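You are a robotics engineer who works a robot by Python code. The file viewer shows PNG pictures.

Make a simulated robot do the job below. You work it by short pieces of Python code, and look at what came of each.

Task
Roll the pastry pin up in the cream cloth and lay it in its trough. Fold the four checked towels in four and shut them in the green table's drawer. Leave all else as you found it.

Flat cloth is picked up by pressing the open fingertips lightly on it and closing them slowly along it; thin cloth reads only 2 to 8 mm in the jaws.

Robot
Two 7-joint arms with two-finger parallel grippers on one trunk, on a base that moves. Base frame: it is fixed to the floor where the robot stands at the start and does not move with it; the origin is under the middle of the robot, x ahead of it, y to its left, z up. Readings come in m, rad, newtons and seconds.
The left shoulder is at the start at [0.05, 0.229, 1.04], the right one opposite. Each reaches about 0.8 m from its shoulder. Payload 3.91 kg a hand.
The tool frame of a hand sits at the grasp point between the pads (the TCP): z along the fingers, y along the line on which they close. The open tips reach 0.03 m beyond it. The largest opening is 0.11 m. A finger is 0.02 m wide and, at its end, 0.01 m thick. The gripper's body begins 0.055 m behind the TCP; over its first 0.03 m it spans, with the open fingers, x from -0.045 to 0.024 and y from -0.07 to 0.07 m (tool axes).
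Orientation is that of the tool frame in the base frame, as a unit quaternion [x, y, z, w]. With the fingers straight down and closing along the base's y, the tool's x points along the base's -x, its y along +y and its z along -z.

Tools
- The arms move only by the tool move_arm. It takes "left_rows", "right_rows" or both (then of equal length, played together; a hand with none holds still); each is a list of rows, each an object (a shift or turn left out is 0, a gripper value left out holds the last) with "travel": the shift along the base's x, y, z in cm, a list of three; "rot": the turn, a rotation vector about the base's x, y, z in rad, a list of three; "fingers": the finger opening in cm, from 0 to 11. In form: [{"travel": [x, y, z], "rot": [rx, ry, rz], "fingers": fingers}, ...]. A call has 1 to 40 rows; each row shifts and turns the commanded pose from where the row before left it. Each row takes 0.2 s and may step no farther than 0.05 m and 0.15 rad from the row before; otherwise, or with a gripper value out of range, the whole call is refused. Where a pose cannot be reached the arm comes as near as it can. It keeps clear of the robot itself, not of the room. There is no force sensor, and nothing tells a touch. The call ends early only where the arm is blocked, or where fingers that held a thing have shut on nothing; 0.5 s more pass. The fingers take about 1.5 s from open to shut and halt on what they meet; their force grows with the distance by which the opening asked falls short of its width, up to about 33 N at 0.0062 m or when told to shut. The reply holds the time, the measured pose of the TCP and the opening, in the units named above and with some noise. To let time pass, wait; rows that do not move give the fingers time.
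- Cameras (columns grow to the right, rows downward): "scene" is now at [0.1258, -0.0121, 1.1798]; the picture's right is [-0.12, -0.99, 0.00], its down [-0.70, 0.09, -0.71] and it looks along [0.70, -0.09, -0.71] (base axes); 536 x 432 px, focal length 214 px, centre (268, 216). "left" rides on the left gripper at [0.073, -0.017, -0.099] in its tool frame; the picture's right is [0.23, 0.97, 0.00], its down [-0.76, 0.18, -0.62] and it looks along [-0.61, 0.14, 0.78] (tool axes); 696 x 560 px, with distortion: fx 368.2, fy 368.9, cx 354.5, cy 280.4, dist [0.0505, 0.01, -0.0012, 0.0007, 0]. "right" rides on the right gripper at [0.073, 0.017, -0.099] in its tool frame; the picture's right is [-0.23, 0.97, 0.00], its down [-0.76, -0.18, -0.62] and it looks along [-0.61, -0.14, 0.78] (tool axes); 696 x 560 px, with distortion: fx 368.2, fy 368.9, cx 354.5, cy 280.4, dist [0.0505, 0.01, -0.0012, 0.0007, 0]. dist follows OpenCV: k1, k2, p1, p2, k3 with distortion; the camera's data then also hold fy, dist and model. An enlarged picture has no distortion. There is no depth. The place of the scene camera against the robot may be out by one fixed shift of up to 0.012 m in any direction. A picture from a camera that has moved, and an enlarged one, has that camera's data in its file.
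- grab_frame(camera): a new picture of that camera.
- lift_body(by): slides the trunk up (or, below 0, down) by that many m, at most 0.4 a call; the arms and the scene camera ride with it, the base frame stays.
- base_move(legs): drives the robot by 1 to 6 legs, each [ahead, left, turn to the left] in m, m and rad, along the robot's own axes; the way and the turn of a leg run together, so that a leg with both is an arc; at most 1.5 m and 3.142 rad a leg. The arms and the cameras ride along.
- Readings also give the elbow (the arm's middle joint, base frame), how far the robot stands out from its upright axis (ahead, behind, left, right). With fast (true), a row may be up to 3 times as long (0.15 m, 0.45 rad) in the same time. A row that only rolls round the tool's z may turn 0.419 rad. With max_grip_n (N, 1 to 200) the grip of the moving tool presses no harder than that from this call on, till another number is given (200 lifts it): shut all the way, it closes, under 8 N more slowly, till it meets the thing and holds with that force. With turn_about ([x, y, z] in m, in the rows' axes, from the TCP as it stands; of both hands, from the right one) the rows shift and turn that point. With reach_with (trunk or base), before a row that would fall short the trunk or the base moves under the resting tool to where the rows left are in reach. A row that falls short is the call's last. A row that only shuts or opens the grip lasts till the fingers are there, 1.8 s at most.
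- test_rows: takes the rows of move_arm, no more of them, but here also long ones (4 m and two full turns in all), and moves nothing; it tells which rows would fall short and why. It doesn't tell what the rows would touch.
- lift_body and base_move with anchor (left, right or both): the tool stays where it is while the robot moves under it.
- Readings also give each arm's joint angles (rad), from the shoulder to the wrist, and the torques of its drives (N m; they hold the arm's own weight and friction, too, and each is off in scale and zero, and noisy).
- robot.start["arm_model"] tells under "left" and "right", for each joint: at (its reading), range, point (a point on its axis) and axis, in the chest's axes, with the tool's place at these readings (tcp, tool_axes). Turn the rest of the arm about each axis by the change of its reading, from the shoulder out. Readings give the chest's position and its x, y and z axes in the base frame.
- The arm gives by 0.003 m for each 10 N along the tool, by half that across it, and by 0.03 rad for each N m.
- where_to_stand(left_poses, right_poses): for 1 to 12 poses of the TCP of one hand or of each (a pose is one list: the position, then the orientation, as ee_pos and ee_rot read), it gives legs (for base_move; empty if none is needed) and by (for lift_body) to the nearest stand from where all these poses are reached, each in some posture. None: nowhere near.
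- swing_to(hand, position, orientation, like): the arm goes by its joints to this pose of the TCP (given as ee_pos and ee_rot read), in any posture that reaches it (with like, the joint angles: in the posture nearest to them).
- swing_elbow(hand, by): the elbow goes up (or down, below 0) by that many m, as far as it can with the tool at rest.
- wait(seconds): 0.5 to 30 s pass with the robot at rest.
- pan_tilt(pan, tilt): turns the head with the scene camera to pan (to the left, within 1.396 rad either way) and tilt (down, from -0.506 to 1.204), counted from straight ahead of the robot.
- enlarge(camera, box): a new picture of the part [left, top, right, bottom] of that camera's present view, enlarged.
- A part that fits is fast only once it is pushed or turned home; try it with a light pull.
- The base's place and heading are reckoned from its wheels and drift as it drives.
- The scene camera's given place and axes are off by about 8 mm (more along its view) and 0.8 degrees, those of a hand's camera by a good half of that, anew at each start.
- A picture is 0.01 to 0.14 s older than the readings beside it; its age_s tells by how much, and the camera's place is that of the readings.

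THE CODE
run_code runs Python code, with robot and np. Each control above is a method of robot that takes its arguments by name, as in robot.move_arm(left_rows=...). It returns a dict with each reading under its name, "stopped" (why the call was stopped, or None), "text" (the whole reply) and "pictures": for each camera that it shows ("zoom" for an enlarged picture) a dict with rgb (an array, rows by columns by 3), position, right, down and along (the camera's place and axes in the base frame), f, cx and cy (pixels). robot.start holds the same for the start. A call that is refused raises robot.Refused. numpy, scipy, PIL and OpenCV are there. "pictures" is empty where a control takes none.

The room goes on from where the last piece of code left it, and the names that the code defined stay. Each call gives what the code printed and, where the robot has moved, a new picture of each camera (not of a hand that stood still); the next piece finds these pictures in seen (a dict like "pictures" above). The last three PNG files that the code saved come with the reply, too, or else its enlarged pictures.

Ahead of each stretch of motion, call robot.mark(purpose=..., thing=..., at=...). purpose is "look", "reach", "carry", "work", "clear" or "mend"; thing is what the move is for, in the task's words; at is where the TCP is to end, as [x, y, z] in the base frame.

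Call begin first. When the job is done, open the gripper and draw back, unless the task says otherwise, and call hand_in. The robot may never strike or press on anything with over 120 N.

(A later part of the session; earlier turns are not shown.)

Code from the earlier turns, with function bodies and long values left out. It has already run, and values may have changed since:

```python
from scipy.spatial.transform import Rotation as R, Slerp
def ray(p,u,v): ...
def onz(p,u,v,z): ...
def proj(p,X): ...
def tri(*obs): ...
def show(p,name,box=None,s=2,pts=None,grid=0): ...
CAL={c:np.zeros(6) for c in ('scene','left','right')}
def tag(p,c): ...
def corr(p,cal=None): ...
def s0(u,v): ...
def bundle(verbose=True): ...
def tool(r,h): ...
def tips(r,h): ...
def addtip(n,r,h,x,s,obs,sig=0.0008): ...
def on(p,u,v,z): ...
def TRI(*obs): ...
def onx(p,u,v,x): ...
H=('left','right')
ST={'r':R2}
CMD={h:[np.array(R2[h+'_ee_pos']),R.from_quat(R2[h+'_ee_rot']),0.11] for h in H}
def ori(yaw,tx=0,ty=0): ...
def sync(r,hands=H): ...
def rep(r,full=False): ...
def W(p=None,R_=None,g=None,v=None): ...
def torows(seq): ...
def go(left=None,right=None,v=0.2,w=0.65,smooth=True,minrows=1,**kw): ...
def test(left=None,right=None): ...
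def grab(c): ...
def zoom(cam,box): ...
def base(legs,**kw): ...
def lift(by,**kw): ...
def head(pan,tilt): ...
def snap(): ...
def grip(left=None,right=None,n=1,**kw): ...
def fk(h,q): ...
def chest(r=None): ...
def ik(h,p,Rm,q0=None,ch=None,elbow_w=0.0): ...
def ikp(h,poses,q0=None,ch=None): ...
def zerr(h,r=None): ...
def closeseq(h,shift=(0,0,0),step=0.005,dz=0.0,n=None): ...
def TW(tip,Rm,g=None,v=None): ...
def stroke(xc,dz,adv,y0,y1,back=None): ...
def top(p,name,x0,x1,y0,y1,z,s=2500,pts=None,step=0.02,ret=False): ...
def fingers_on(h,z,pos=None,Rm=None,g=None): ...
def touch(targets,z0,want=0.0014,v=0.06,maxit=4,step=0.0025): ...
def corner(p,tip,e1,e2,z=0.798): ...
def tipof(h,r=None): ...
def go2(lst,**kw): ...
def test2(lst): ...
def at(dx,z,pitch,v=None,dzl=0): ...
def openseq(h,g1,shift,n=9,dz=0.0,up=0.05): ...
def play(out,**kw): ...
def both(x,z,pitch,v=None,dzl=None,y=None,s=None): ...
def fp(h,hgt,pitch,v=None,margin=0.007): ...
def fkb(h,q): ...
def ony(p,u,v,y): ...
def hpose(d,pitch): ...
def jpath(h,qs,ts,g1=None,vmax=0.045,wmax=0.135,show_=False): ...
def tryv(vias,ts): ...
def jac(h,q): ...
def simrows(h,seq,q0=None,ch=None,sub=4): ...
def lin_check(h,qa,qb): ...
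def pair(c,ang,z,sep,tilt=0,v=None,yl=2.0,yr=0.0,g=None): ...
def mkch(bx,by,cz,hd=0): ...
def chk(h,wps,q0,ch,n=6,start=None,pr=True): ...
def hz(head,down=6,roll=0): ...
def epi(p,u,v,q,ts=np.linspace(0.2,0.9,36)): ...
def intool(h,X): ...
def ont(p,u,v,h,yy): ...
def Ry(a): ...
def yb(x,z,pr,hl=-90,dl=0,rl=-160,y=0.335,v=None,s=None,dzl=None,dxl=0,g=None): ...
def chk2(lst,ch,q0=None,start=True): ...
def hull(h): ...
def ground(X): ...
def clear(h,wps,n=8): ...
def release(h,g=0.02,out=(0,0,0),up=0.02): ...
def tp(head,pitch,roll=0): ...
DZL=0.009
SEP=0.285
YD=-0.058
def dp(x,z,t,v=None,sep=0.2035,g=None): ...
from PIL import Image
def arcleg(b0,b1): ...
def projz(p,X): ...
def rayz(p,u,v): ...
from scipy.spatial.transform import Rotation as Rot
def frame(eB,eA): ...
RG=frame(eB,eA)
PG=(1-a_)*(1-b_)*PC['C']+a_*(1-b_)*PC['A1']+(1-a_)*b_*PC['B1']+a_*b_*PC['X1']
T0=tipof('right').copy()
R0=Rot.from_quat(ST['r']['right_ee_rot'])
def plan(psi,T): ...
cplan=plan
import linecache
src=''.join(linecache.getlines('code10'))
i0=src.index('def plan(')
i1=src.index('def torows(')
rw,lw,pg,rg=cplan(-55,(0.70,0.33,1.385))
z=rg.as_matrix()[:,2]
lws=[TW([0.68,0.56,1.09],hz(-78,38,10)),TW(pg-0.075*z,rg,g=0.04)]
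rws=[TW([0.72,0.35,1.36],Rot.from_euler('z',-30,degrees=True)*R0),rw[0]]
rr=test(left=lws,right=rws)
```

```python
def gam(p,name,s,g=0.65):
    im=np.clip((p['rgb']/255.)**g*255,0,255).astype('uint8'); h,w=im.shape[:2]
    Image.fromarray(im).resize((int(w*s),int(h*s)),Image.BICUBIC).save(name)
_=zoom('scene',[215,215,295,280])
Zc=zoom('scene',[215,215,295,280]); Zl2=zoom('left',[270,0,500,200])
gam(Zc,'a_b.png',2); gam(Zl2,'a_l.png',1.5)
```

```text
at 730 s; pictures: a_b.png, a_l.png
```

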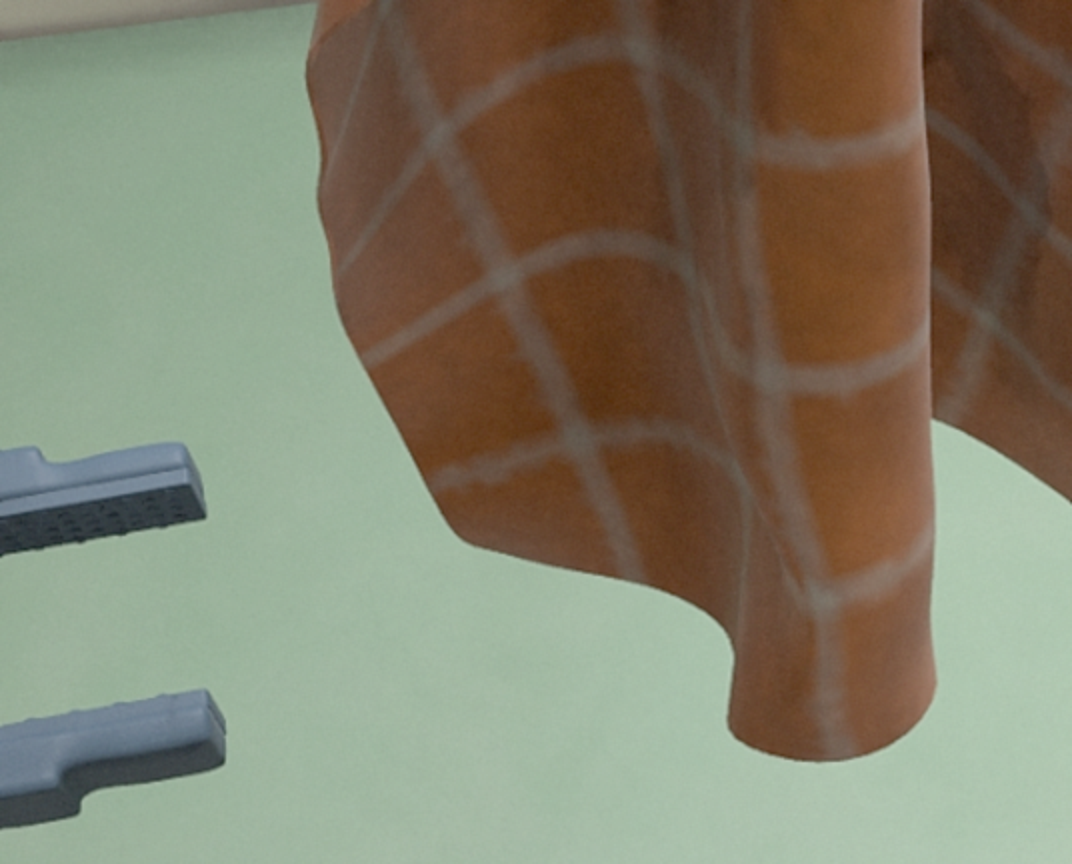

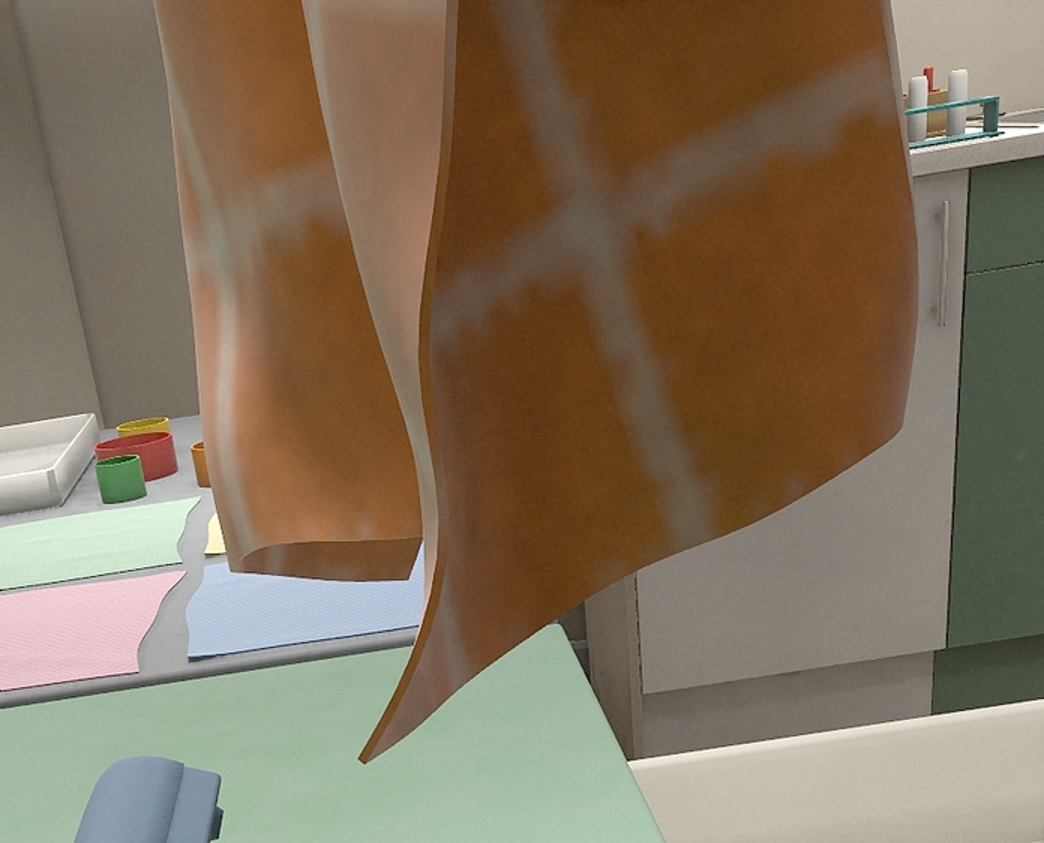

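```python
prs=dict(C=((465,543),(364,762)),A1=((435,485),(428,320)),B1=((633,580),(462,680)),B2=((735,660),(692,545)))
PC={}
for k,(a,c) in prs.items():
    X,e=TRI((Zc,a[0]/2,a[1]/2),(Zl2,c[0]/1.5,c[1]/1.5)); PC[k]=X
    print(k,X,e,'tool',np.round(intool('left',X),4))
for a,c in [('C','A1'),('C','B1'),('B1','B2')]:
    d=PC[c]-PC[a]; print(a,c,np.round(np.linalg.norm(d),4),np.round(d/np.linalg.norm(d),2))
p=np.array(ST['r']['left_ee_pos']); Rl=Rot.from_quat(ST['r']['left_ee_rot'])
for yy in (0.02,-0.02):
    for xx in (0.008,-0.008):
        print(xx,yy,np.round(2*np.array(projz(Zc,p+Rl.apply([xx,yy,0.03])))))
```

```text
C [0.7162 0.4093 1.0044] [0.0004, 0.0004] tool [-0.0083 -0.0058  0.0525]
A1 [0.699  0.4144 1.0476] [0.0056, 0.0056] tool [ 0.0384 -0.0047  0.0509]
B1 [0.7034 0.3766 1.0027] [0.0009, 0.0009] tool [-0.0079  0.0077  0.085 ]
B2 [0.67   0.3613 1.0133] [0.0, 0.0] tool [0.0124 0.0358 0.1011]
C A1 0.0468 [-0.37  0.11  0.92]
C B1 0.0352 [-0.36 -0.93 -0.05]
B1 B2 0.0382 [-0.87 -0.4   0.28]
0.008 0.02 [204. 681.]
-0.008 0.02 [218. 708.]
0.008 -0.02 [188. 489.]
-0.008 -0.02 [202. 519.]
at 730 s; pictures: none, as the robot has not moved
```

```python
Rl=CMD['left'][1]; pn=CMD['left'][0]+Rl.apply([0.007,0.001,0.0775])
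robot.mark(purpose="reach", thing="corner of the orange checked towel", at=[float(x) for x in pn.round(3)])
go(left=[W(pn,Rl,g=0.034)],v=0.09)
grip(left=0)
Zc=zoom('scene',[215,215,295,280]); gam(Zc,'a_b.png',2)
```

```text
t 732.0 stopped=None base=[0.1887, 0.4487, -0.009] chest z 1.275
 left [0.7045 0.4154 1.0159] err [-0.   0.1 -0.1] mm, 0.004 rad, grip 0.0346, q [0.69, 0.3, -0.87, 1.1, -0.7, 1.03, -2.12]
 right [0.6908 0.3417 1.4113] err [-0.8 -0.6  0.3] mm, 0.002 rad, grip 0.0030, q [2.47, 0.11, -2.02, 1.13, -1.17, 1.84, 1.73]
 ! left joints allow a turn about the tool's z of: [1.047, -5.934]
t 733.0 stopped=None base=[0.1887, 0.4487, -0.009] chest z 1.275
 left [0.7045 0.4155 1.0159] err [-0.   0.2 -0.1] mm, 0.006 rad, grip 0.0019, q [0.69, 0.3, -0.87, 1.1, -0.7, 1.03, -2.12]
 right [0.6908 0.3417 1.4113] err [-0.8 -0.6  0.3] mm, 0.002 rad, grip 0.0030, q [2.47, 0.11, -2.02, 1.13, -1.17, 1.84, 1.73]
 ! left joints allow a turn about the tool's z of: [1.047, -5.934]
at 734 s; pictures: scene, left, a_b.png
```

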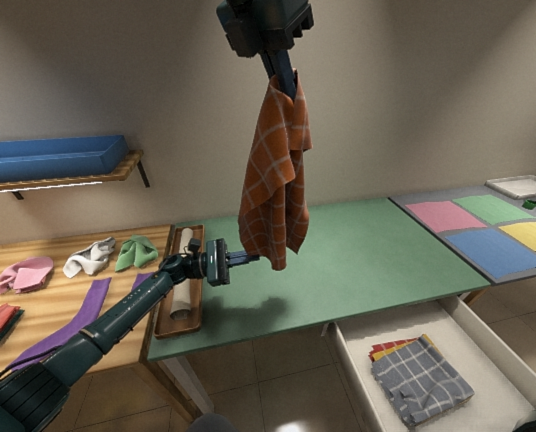

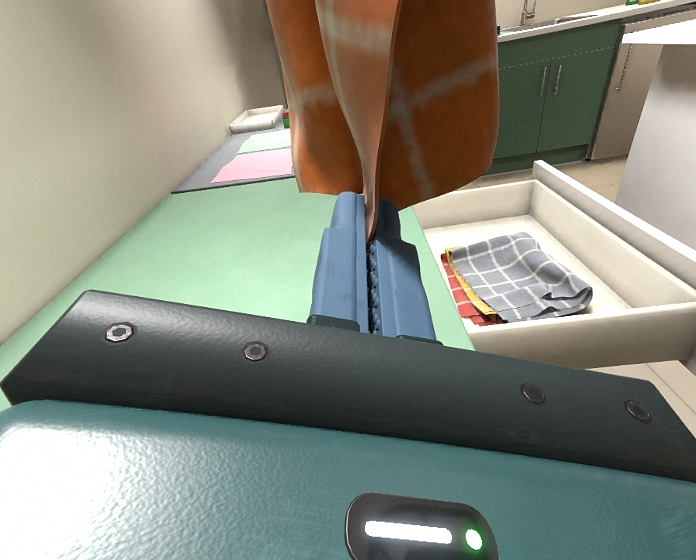

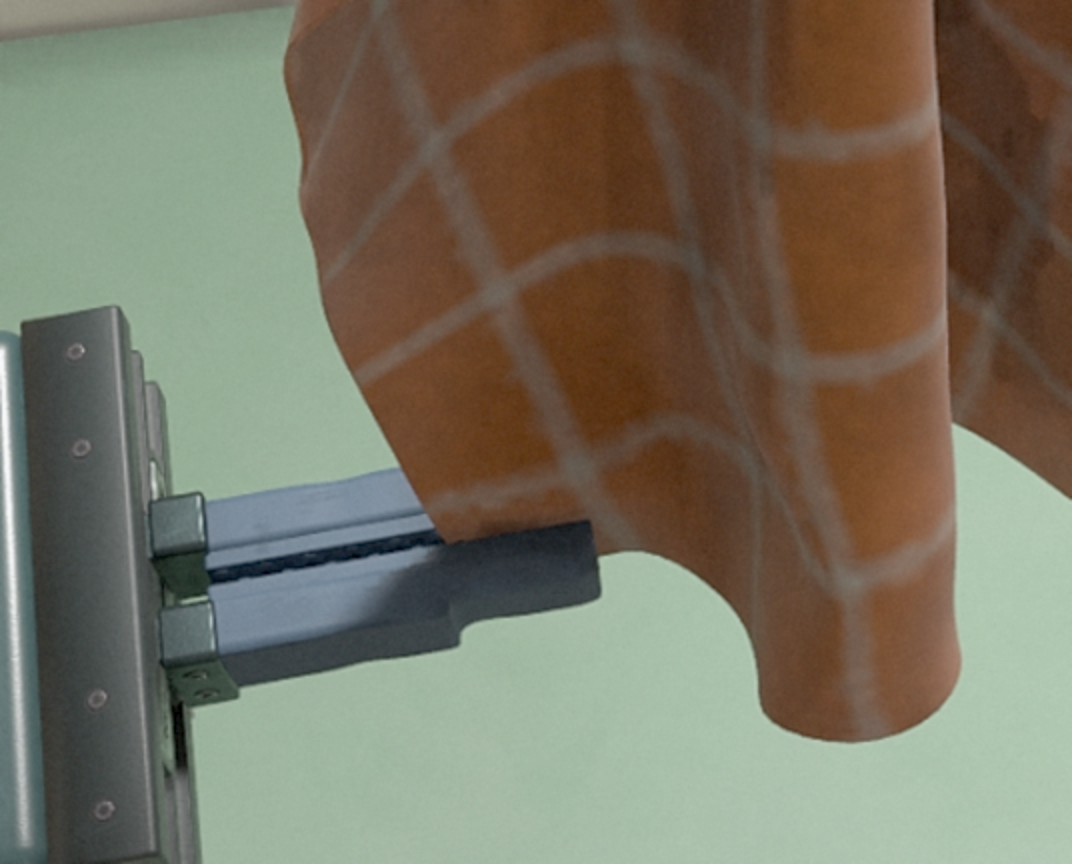

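```python
LT=np.array([0.69,0.455,1.33]); RLT=hz(-92,45,-180); RT=hz(88,12)
Rr=CMD['right'][1]
lst=[(TW([0.70,0.44,1.13],hz(-90,10,-35)),TW([0.70,0.26,1.385],tp(-45,30))),
     (TW([0.695,0.455,1.25],hz(-91,28,-105)),TW([0.70,0.21,1.37],tp(-30,30),g=0.0)),
     (TW([0.692,0.455,1.31],hz(-92,40,-155)),TW([0.70,0.20,1.37],tp(-15,30),g=0.055)),
     (TW(LT,RLT),TW([0.70,0.21,1.37],tp(30,42))),
     (W(),TW(LT+[0.008,-0.13,-0.022],RT))]
chk('left',[a for a,c in lst[:4]],ST['r']['left_joint angles'],chest(),n=10)
chk('right',[c for a,c in lst],ST['r']['right_joint angles'],chest(),n=10)
rr=test2(lst)
```

```text
  left [0.7   0.47  1.135] [ 1.11  0.68 -1.23  1.53 -0.62  0.81 -0.76] [np.float64(0.0), np.float64(0.0), array([0.474, 0.855, 1.169])]
  left [0.695 0.481 1.264] [ 1.81  0.71 -1.67  1.56 -0.53  0.9   0.8 ] [np.float64(0.0), np.float64(0.0), array([0.487, 0.862, 1.332])]
  left [0.693 0.478 1.329] [ 2.16  0.56 -1.91  1.41 -0.4   1.07  1.74] [np.float64(0.0), np.float64(0.0), array([0.476, 0.824, 1.42 ])]
  left [0.691 0.476 1.351] [ 2.28  0.48 -2.02  1.34 -0.33  1.15  2.17] [np.float64(0.0), np.float64(0.0), array([0.466, 0.802, 1.453])]
  right [0.689 0.271 1.411] [ 2.52  0.36 -2.02  1.36 -1.25  1.75  1.55] [np.float64(0.0), np.float64(0.0), array([0.42 , 0.125, 1.511])]
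  right [0.687 0.218 1.396] [ 2.53  0.6  -2.01  1.54 -1.32  1.63  1.29] [np.float64(0.0), np.float64(0.0), array([0.399, 0.058, 1.49 ])]
  right [0.686 0.204 1.396] [ 2.53  0.71 -1.97  1.6  -1.33  1.56  1.03] [np.float64(0.0), np.float64(0.0), array([0.388, 0.028, 1.472])]
  right [0.683 0.2   1.392] [ 2.41  1.02 -1.8   1.72 -1.21  1.26  0.22] [np.float64(0.0), np.float64(0.0), array([ 0.363, -0.036,  1.405])]
  right [0.697 0.296 1.314] [ 1.64  0.97 -1.42  1.52 -0.34  1.06 -1.2 ] [np.float64(0.0), np.float64(0.0), array([ 0.43 , -0.027,  1.291])]
every row is in reach
at 734 s; pictures: scene
```

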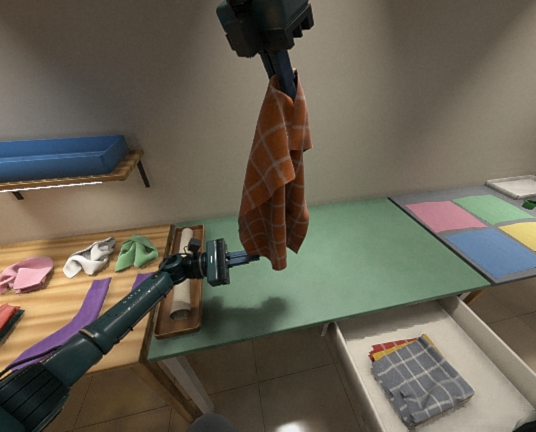

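```python
robot.mark(purpose="work", thing="orange checked towel", at=[0.691,0.476,1.351])
go2(lst,v=0.18,w=0.75)
_=zoom('scene',[170,70,370,330]); Zs=zoom('scene',[170,70,370,330]); gam(Zs,'a_s.png',2)
Zr=grab('right'); gam(Zr,'a_r.png',1.5)
```

```text
t 742.0 stopped=None base=[0.1887, 0.4487, -0.009] chest z 1.275
 left [0.6906 0.4767 1.3523] err [-0.1  0.5  1.1] mm, 0.006 rad, grip 0.0019, q [2.28, 0.48, -2.02, 1.35, -0.34, 1.15, 2.17]
 right [0.6963 0.2962 1.3141] err [-0.7  0.5 -0.1] mm, 0.006 rad, grip 0.0545, q [1.65, 0.97, -1.44, 1.52, -0.33, 1.06, -1.2]
 ! left joints allow a turn about the tool's z of: [5.585, -1.222] | right joints allow a turn about the tool's z of: [4.712, -2.094]
at 745 s; pictures: scene, right, left, a_s.png, a_r.png
```

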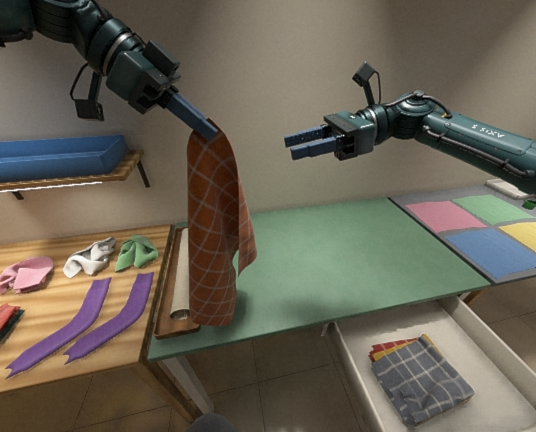

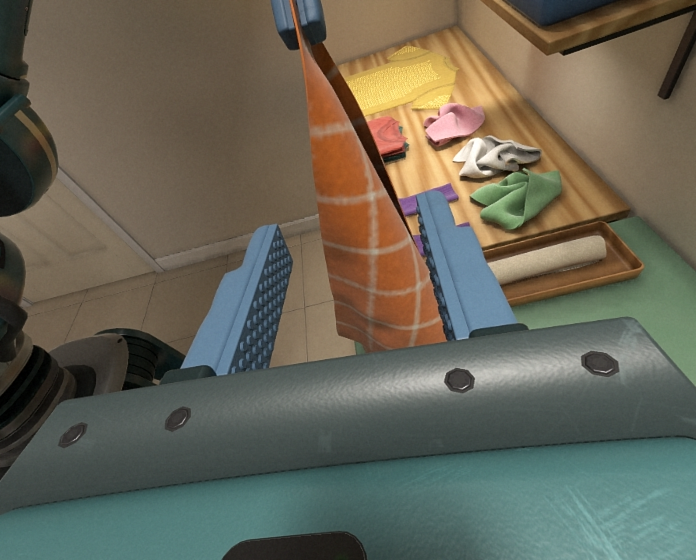

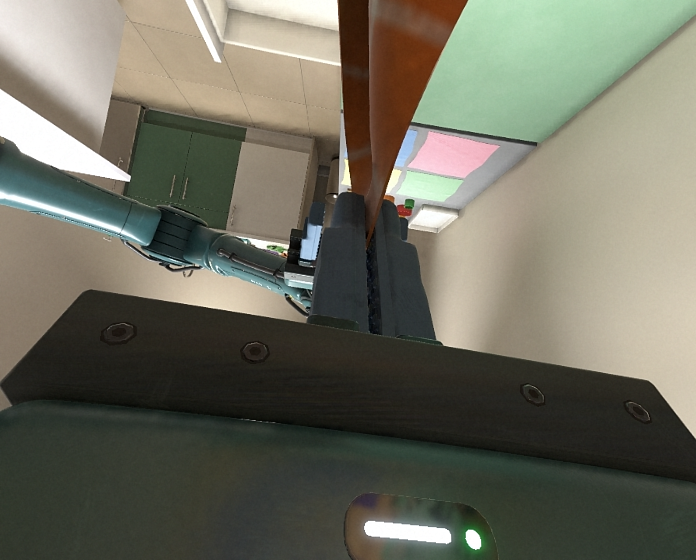

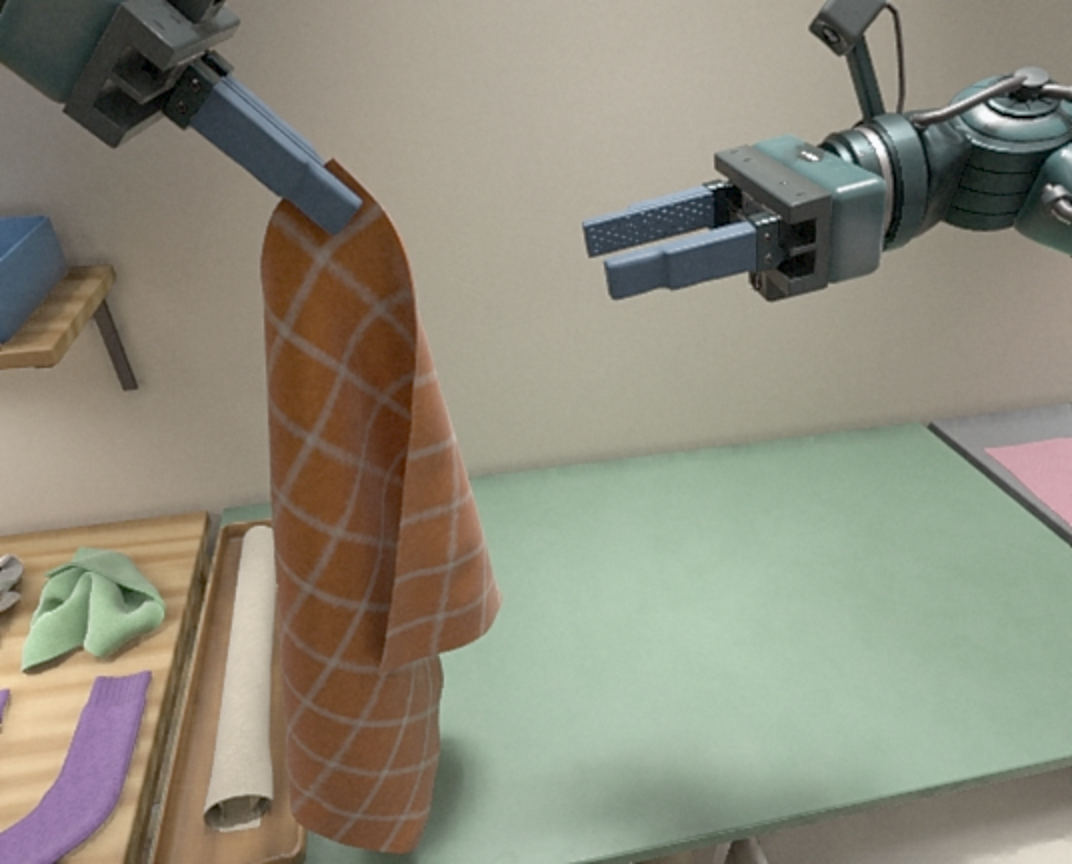

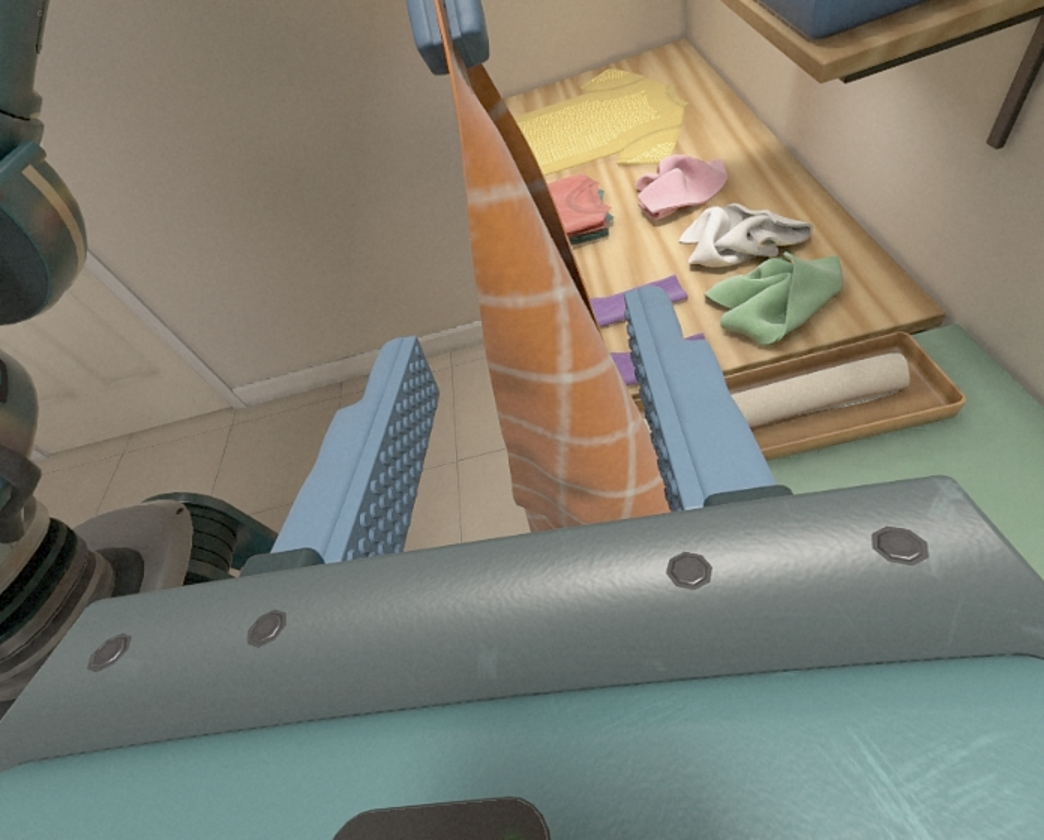

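```python
for k,(a,c) in dict(S1=((378,203),(452,70)),S2=((413,290),(470,195)),S3=((412,415),(481,298)),S4=((405,480),(492,367)),S5=((400,545),(502,420)),C2=((381,672),(514,500)),X2=((372,312),(555,285)),X3=((378,395),(566,377))).items():
    X,e=TRI((Zs,a[0]/2,a[1]/2),(Zr,c[0]/1.5,c[1]/1.5)); print(k,np.round(X-tipof('left'),4),e)
Z1=zoom('right',[250,0,440,220]); gam(Z1,'a_r.png',1.5)
Z2=zoom('scene',[180,105,265,205]); gam(Z2,'a_s.png',2)
```

```text
S1 [-0.0026 -0.016   0.0075] [0.0007, 0.0007]
S2 [-0.0096 -0.0278 -0.0333] [0.0025, 0.0025]
S3 [-0.0248 -0.0175 -0.0952] [0.0071, 0.0071]
S4 [-0.0311 -0.0125 -0.1405] [0.0014, 0.0014]
S5 [-0.0372 -0.0073 -0.1884] [0.0024, 0.0024]
C2 [-0.0531  0.0093 -0.2946] [0.0116, 0.0116]
X2 [ 0.0206 -0.0133 -0.0736] [0.0164, 0.0164]
X3 [ 0.0169 -0.0151 -0.1283] [0.0211, 0.0211]
at 748 s; pictures: a_r.png, a_s.png
```

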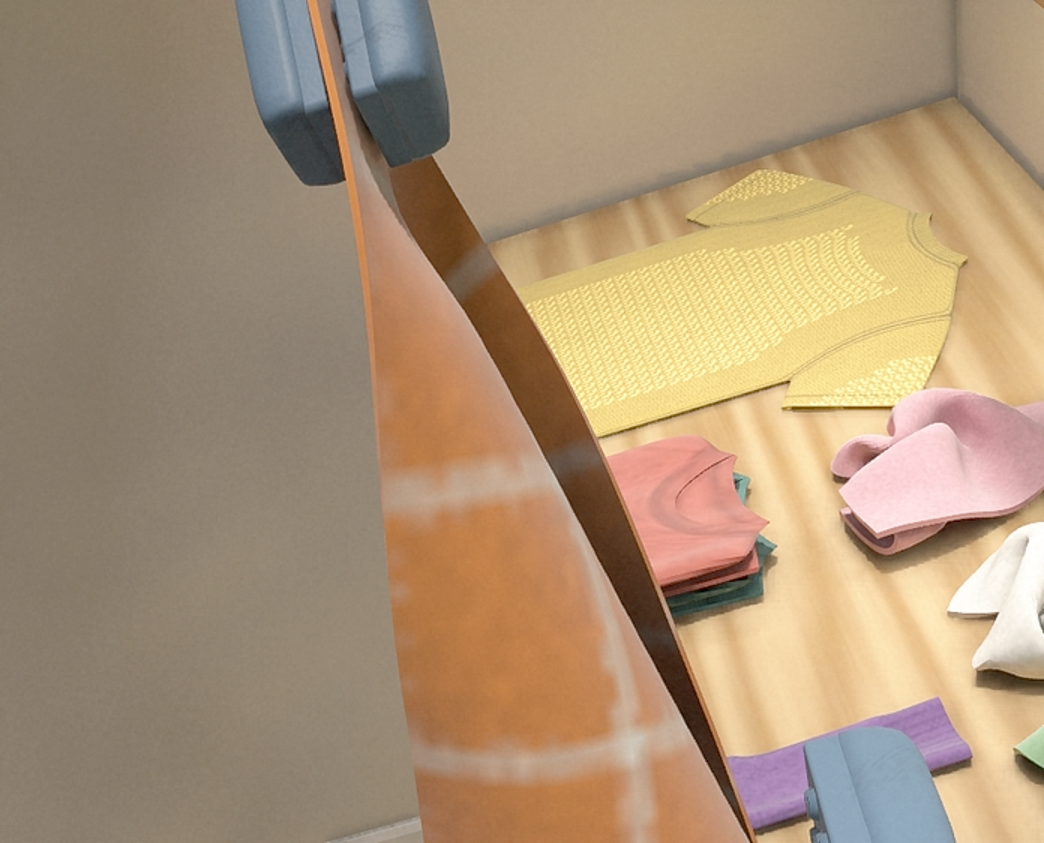

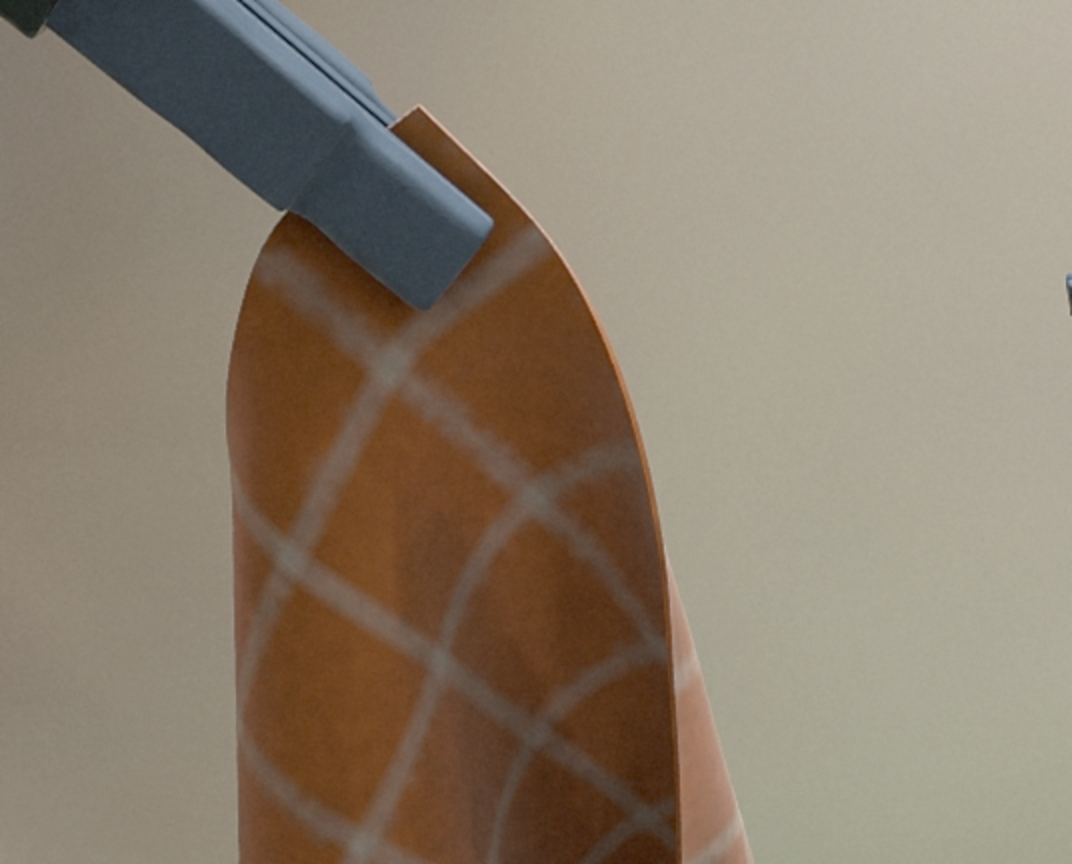

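```python
robot.mark(purpose="work", thing="short edge of the orange checked towel", at=[0.694,0.425,1.304])
go(right=[TW(LT+[0.005,-0.05,-0.03],RT),TW(LT+[0.005,0.0,-0.032],RT,v=0.08)],v=0.15)
go(right=[TW(LT+[0.003,0.0,-0.036],RT,g=0.013)],v=0.06)
Z2=zoom('scene',[170,90,310,230]); gam(Z2,'a_s.png',2)
```

```text
t 749.7 stopped=None base=[0.1887, 0.4487, -0.009] chest z 1.275
 left [0.6905 0.4766 1.3524] err [-0.2  0.4  1.2] mm, 0.007 rad, grip 0.0019, q [2.28, 0.48, -2.01, 1.35, -0.34, 1.15, 2.17]
 right [0.6935 0.4254 1.3041] err [-0.5 -0.3 -0.1] mm, 0.008 rad, grip 0.0545, q [1.67, 0.73, -1.5, 1.61, -0.4, 0.74, -1.1]
 ! right joints allow a turn about the tool's z of: [4.887, -2.269]
t 752.1 stopped=None base=[0.1887, 0.4487, -0.009] chest z 1.275
 left [0.6904 0.4766 1.3523] err [-0.3  0.4  1.1] mm, 0.006 rad, grip 0.0019, q [2.28, 0.48, -2.01, 1.35, -0.34, 1.15, 2.17]
 right [0.6912 0.4257 1.3006] err [-0.8  0.   0.4] mm, 0.007 rad, grip 0.0122, q [1.67, 0.74, -1.5, 1.62, -0.4, 0.73, -1.11]
 ! right joints allow a turn about the tool's z of: [4.887, -2.269]
at 753 s; pictures: scene, right, a_s.png
```

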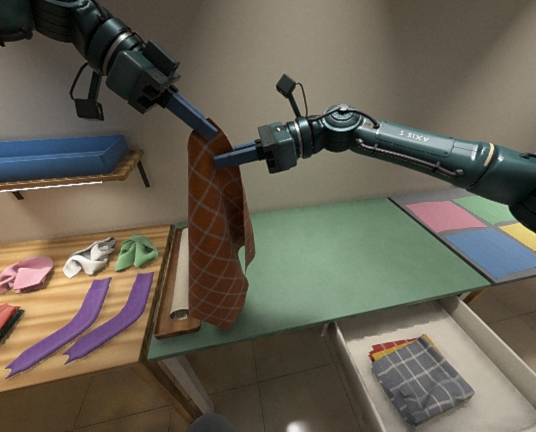

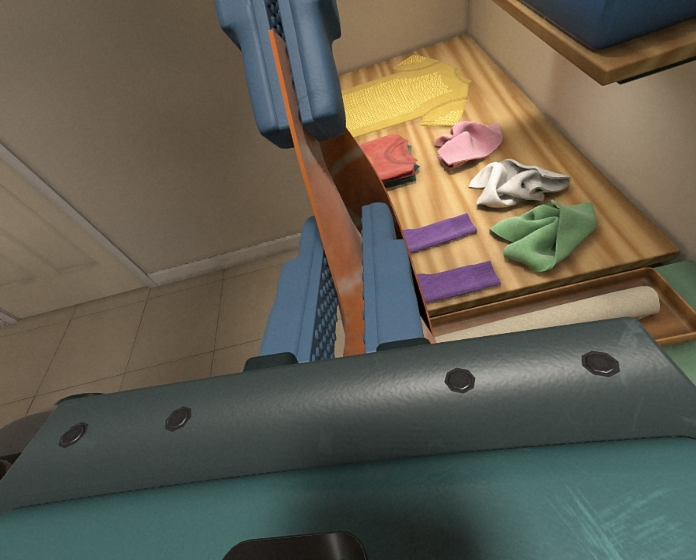

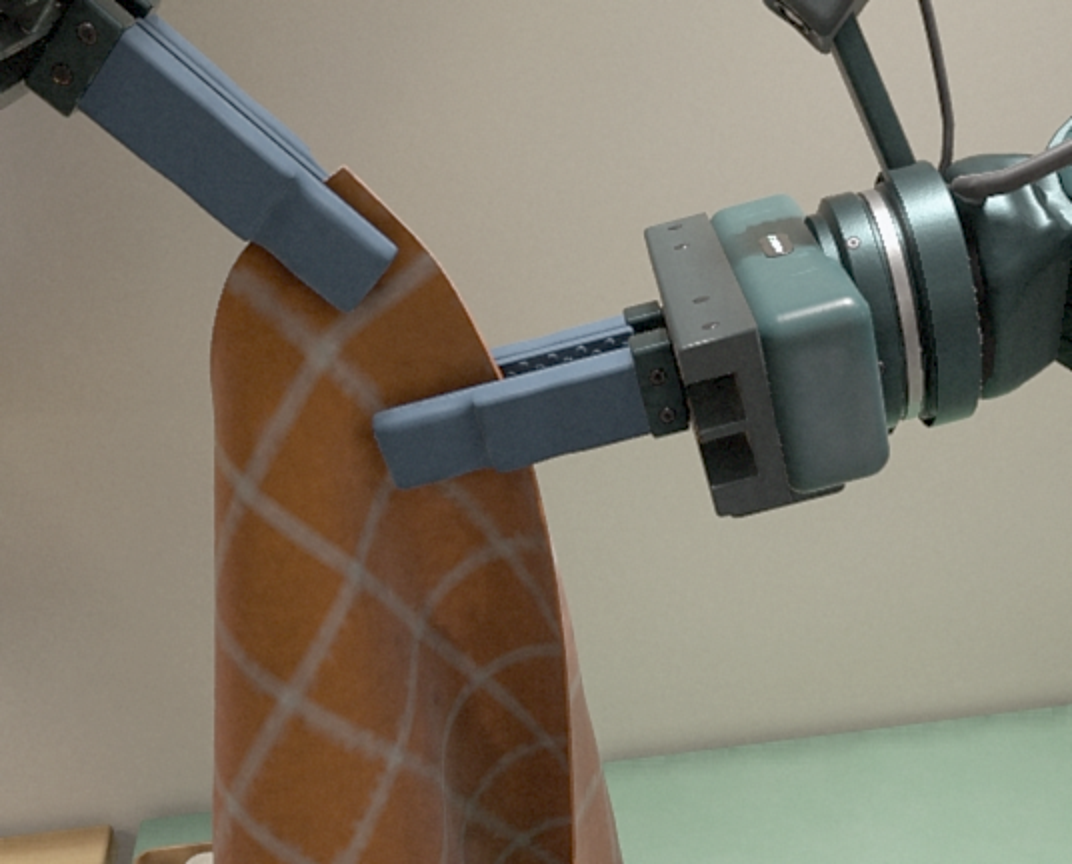

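```python
robot.mark(purpose="work", thing="short edge of the orange checked towel", at=[0.695,0.378,1.116])
go(right=[TW(LT+[0.004,-0.02,-0.16],RT),TW(LT+[0.005,-0.048,-0.22],RT)],v=0.12)
_=zoom('scene',[170,110,330,290]); Zs=zoom('scene',[170,110,330,290]); gam(Zs,'a_s.png',2)
```

```text
t 756.5 stopped=None base=[0.1887, 0.4487, -0.009] chest z 1.276
 left [0.6905 0.4767 1.3522] err [-0.2  0.5  1. ] mm, 0.006 rad, grip 0.0019, q [2.28, 0.48, -2.02, 1.35, -0.34, 1.15, 2.17]
 right [0.6937 0.3773 1.1159] err [-0.3 -0.4 -0.3] mm, 0.007 rad, grip 0.0122, q [1.23, 0.81, -1.46, 1.56, -0.4, 0.78, -1.55]
 ! right joints allow a turn about the tool's z of: [5.236, -1.745]
at 758 s; pictures: scene, right, a_s.png
```

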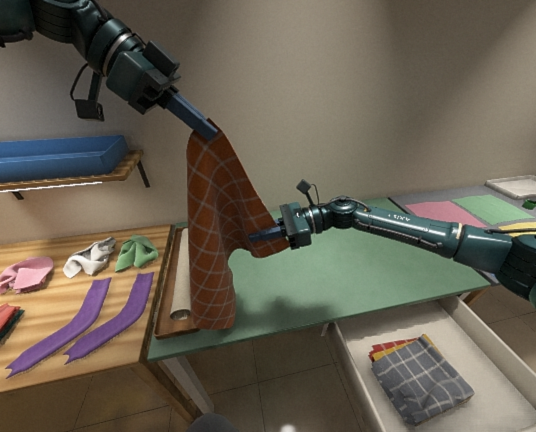

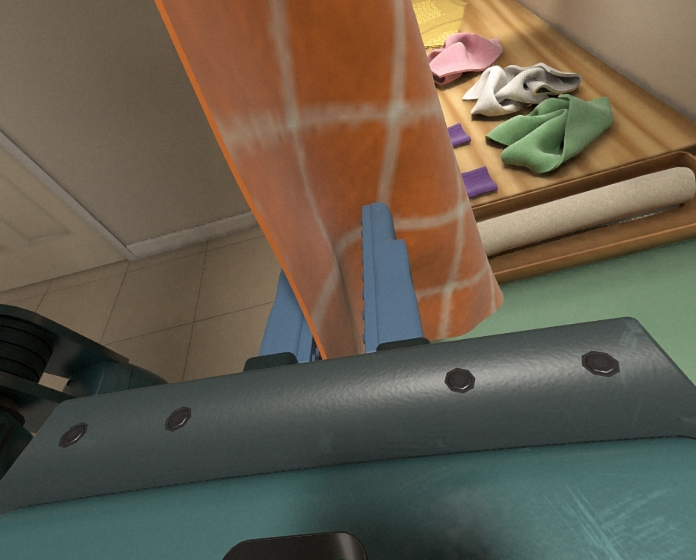

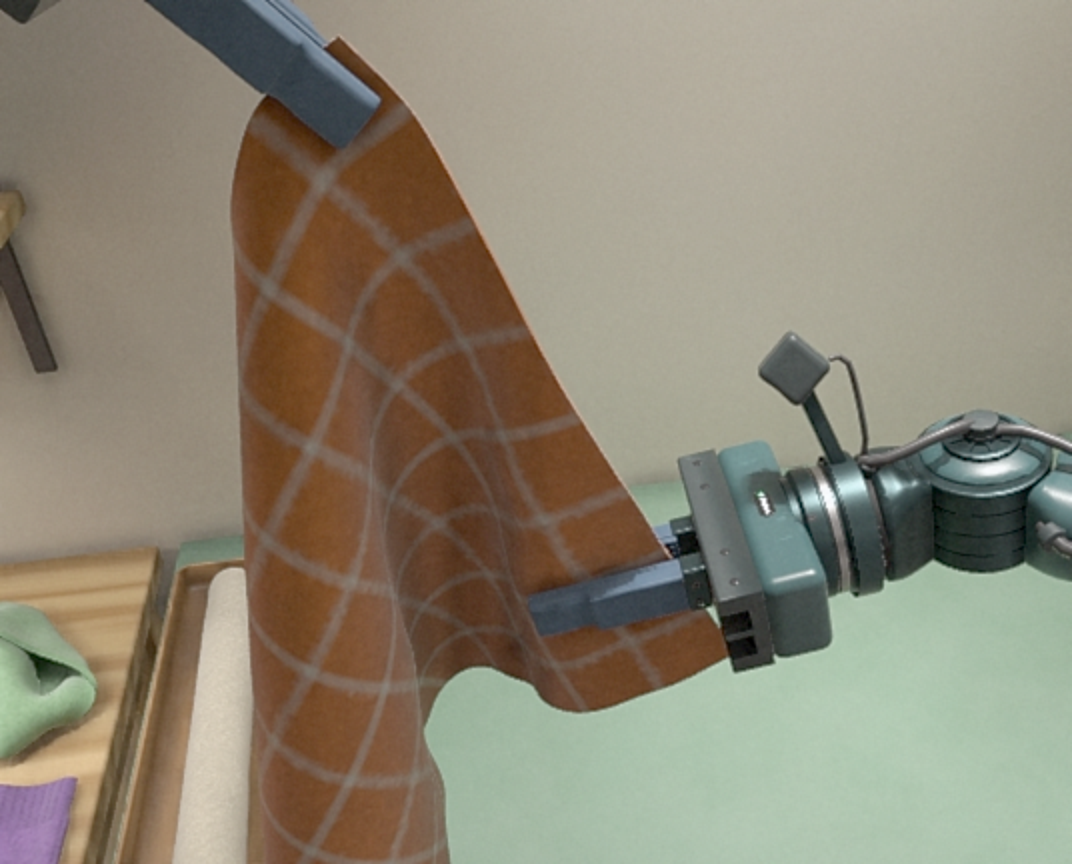

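```python
print(RT.as_matrix().round(2))
for yy in (-0.005,0.0,0.005):
    print('yy',yy)
    for k,(u,v) in dict(hem1=(660,686),hem2=(583,712),hemend=(724,659),S5=(625,487),S6=(665,550),S7=(706,612),X7=(632,640),X5=(543,520),tipA=(528,598),tipB=(541,636)).items():
        print('  ',k,np.round(ont(Zs,u/2,v/2,'right',yy),4))
```

```text
[[ 0.01  1.    0.03]
 [ 0.21 -0.03  0.98]
 [ 0.98 -0.   -0.21]]
yy -0.005
   hem1 [-0.0857 -0.005  -0.0461]
   hem2 [-0.0914 -0.005  -0.0026]
   hemend [-0.077  -0.005  -0.0823]
   S5 [ 0.0465 -0.005  -0.0555]
   S6 [ 0.0049 -0.005  -0.0661]
   S7 [-0.0409 -0.005  -0.0785]
   X7 [-0.0479 -0.005  -0.0388]
   X5 [ 0.0395 -0.005  -0.0154]
   tipA [-0.0041 -0.005   0.0037]
   tipB [-0.0304 -0.005   0.0043]
yy 0.0
   hem1 [-0.0911  0.     -0.0458]
   hem2 [-0.0969 -0.     -0.0018]
   hemend [-0.0823  0.     -0.0824]
   S5 [ 0.0429  0.     -0.0553]
   S6 [ 0.0007  0.     -0.0661]
   S7 [-0.0458  0.     -0.0787]
   X7 [-0.0528 -0.     -0.0384]
   X5 [ 0.0357  0.     -0.0147]
   tipA [-0.0084  0.      0.0047]
   tipB [-0.0351  0.      0.0052]
yy 0.005
   hem1 [-0.0965  0.005  -0.0455]
   hem2 [-0.1024  0.005  -0.0009]
   hemend [-0.0876  0.005  -0.0826]
   S5 [ 0.0392  0.005  -0.0551]
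   S6 [-0.0035  0.005  -0.066 ]
   S7 [-0.0506  0.005  -0.0788]
   X7 [-0.0577  0.005  -0.038 ]
   X5 [ 0.032   0.005  -0.0139]
   tipA [-0.0128  0.005   0.0057]
   tipB [-0.0398  0.005   0.0062]
at 758 s; pictures: none, as the robot has not moved
```

```python
def pw(w):
    if w['p'] is None: return 'None'
    z=w['R'].as_matrix()[:,2]; x=w['R'].as_matrix()[:,0]
    return 'tip %s z %s x %s g %s v %s'%((w['p']+0.03*z).round(4),z.round(2),x.round(2),w['g'],w['v'])
for nm in ('fold','fin'):
    print(nm)
    for a,c in globals()[nm]: print('  L',pw(a),'\n  R',pw(c))
print(SEP,DZL,YD)
```

```text
fold
  L tip [0.866  0.4785 0.981 ] z [ 0.31 -0.95 -0.09] x [ 0.45  0.23 -0.86] g None v None 
  R tip [0.866  0.1935 0.972 ] z [ 0.59  0.   -0.81] x [0. 1. 0.] g None v None
  L tip [0.797  0.4785 0.941 ] z [ 0.08 -0.91 -0.41] x [ 0.74  0.33 -0.59] g None v None 
  R tip [0.797  0.1935 0.935 ] z [ 0.59  0.   -0.81] x [0. 1. 0.] g None v None
  L tip [0.728  0.4795 0.874 ] z [-0.04 -0.69 -0.72] x [ 0.95  0.2  -0.24] g None v None 
  R tip [0.732  0.1945 0.872 ] z [ 0.6  0.  -0.8] x [0. 1. 0.] g None v None
  L tip [0.683  0.4785 0.83  ] z [-0.05 -0.53 -0.85] x [ 1.   -0.01 -0.05] g None v None 
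  R tip [0.69   0.1955 0.832 ] z [ 0.62  0.   -0.79] x [0. 1. 0.] g None v None
fin
  L tip [0.659 0.478 0.823] z [-0.04 -0.51 -0.86] x [ 1.   -0.03 -0.04] g None v 0.06 
  R tip [0.667 0.196 0.826] z [ 0.62  0.   -0.79] x [0. 1. 0.] g None v 0.06
  L tip [0.658  0.4775 0.8085] z [-0.04 -0.51 -0.86] x [ 1.   -0.03 -0.04] g None v 0.06 
  R tip [0.665  0.1965 0.8125] z [ 0.62  0.   -0.79] x [0. 1. 0.] g None v 0.06
0.285 0.009 -0.058
at 758 s; pictures: none, as the robot has not moved
```

```python
RT2=hz(88,23)
t0=CMD['right'][0]+CMD['right'][1].apply([0,0,0.03])
t1=t0+CMD['right'][1].apply([-0.046,0,-0.040]); print(t1-LT,np.linalg.norm(t1-LT))
robot.mark(purpose="work", thing="second corner of the orange checked towel", at=[float(x) for x in np.round(TW(t1,RT2)['p'],3)])
go(right=[TW(t1,RT2)],v=0.07,w=0.3)
_=zoom('scene',[230,205,320,280]); Zs=zoom('scene',[230,205,320,280]); gam(Zs,'a_s.png',2)
```

```text
[ 0.00330075 -0.09666018 -0.25667832] 0.2742951814610125
t 761.4 stopped=None base=[0.1887, 0.4487, -0.009] chest z 1.276
 left [0.6905 0.4766 1.3522] err [-0.2  0.4  1. ] mm, 0.006 rad, grip 0.0019, q [2.28, 0.48, -2.02, 1.35, -0.34, 1.14, 2.17]
 right [0.6925 0.332  1.0847] err [ 0.2  1.3 -0.3] mm, 0.004 rad, grip 0.0122, q [1.32, 0.88, -1.58, 1.55, -0.52, 0.84, -1.48]
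 ! right joints allow a turn about the tool's z of: [5.061, -1.745]
at 763 s; pictures: scene, right, a_s.png
```

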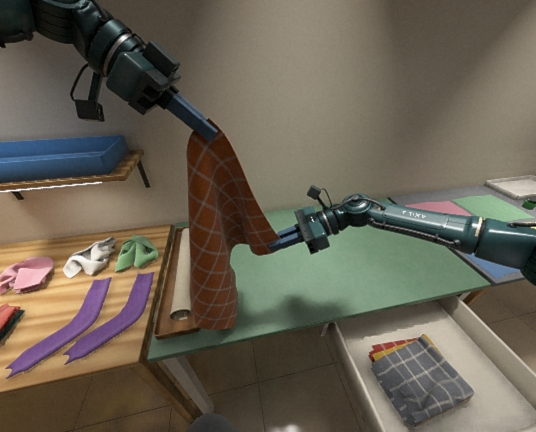

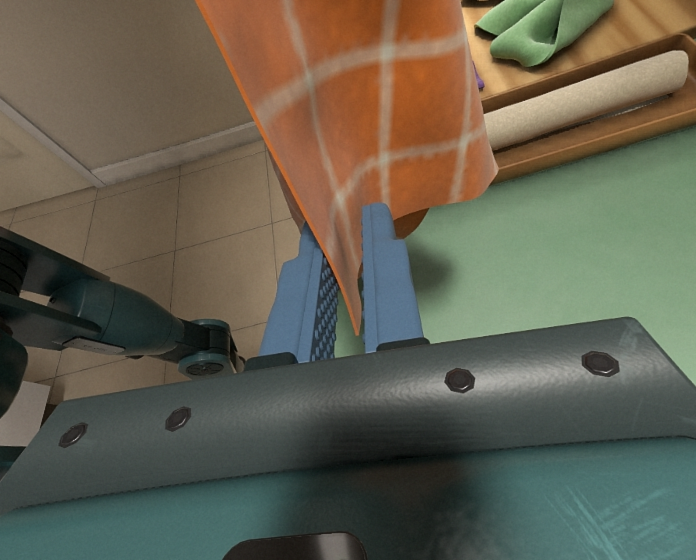

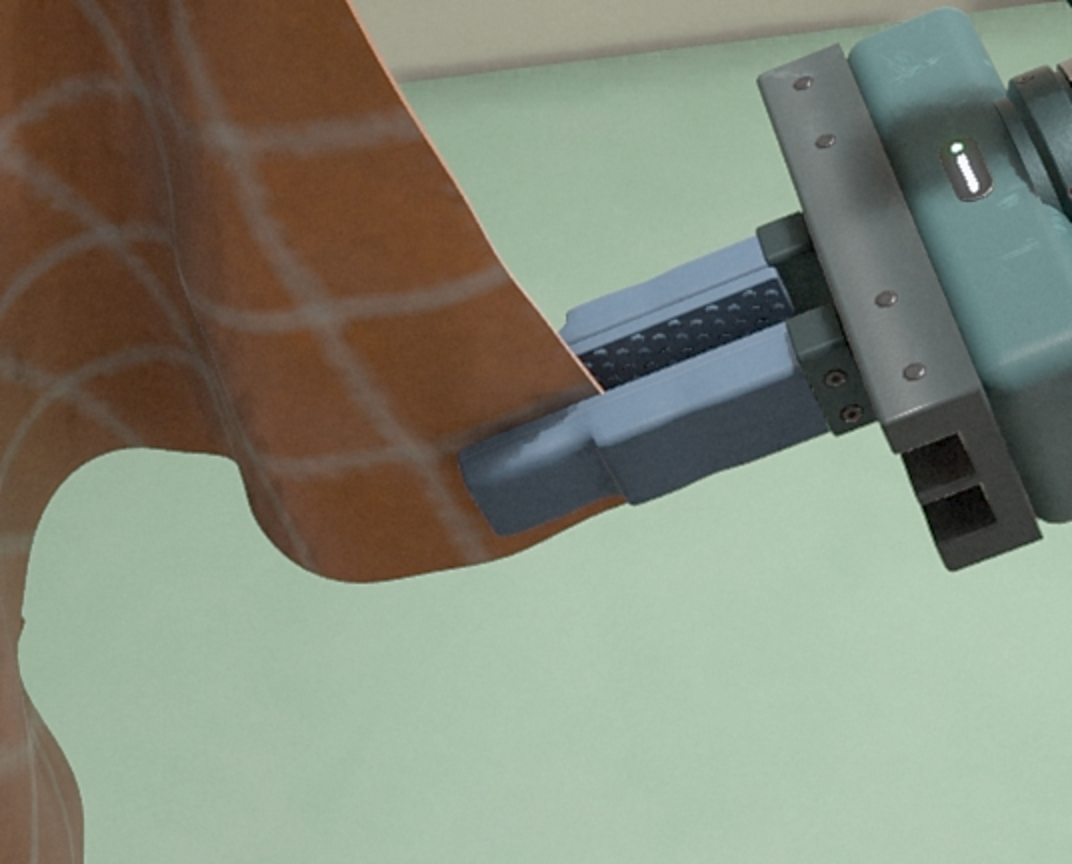

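```python
for k,(u,v,yy) in dict(hem1=(478,562,-0.004),hem=(620,501,-0.002),edge=(602,391,-0.002),S6=(503,270,-0.004),X7=(415,450,-0.005),tipA=(459,452,-0.006),tipB=(500,536,-0.016)).items():
    print('  ',k,np.round(ont(Zs,u/2,v/2,'right',yy),4))
t2=t1+RT2.apply([-0.005,0,-0.003]); print(np.linalg.norm(t2-LT))
go(right=[TW(t2,RT2)],v=0.04)
grip(right=0)
Zs=zoom('scene',[170,110,330,290]); gam(Zs,'a_s.png',2)
print(np.linalg.norm(tipof('left')-tipof('right')))
```

```text
hem1 [-0.0375 -0.004   0.0145]
   hem [-0.0377 -0.002  -0.0199]
   edge [-0.0047 -0.002  -0.0282]
   S6 [ 0.0384 -0.004  -0.0228]
   X7 [ 0.002  -0.005   0.0126]
   tipA [-0.0022 -0.006   0.0044]
   tipB [-0.0199 -0.016   0.0036]
0.2791822460819231
t 763.3 stopped=None base=[0.1887, 0.4487, -0.009] chest z 1.276
 left [0.6904 0.4767 1.3522] err [-0.3  0.5  1. ] mm, 0.006 rad, grip 0.0019, q [2.28, 0.48, -2.02, 1.35, -0.34, 1.14, 2.17]
 right [0.6918 0.3266 1.0814] err [-0.4  0.6 -0.2] mm, 0.005 rad, grip 0.0122, q [1.31, 0.89, -1.57, 1.55, -0.52, 0.85, -1.5]
 ! right joints allow a turn about the tool's z of: [5.061, -1.745]
t 764.2 stopped=None base=[0.1887, 0.4487, -0.009] chest z 1.276
 left [0.6904 0.4766 1.3523] err [-0.3  0.4  1.1] mm, 0.006 rad, grip 0.0019, q [2.28, 0.48, -2.02, 1.35, -0.34, 1.14, 2.17]
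 right [0.692  0.3271 1.0814] err [-0.2  1.1 -0.2] mm, 0.004 rad, grip 0.0019, q [1.31, 0.89, -1.57, 1.54, -0.52, 0.85, -1.5]
 ! right joints allow a turn about the tool's z of: [5.061, -1.745]
0.28022578622264355
at 765 s; pictures: scene, right, a_s.png
```

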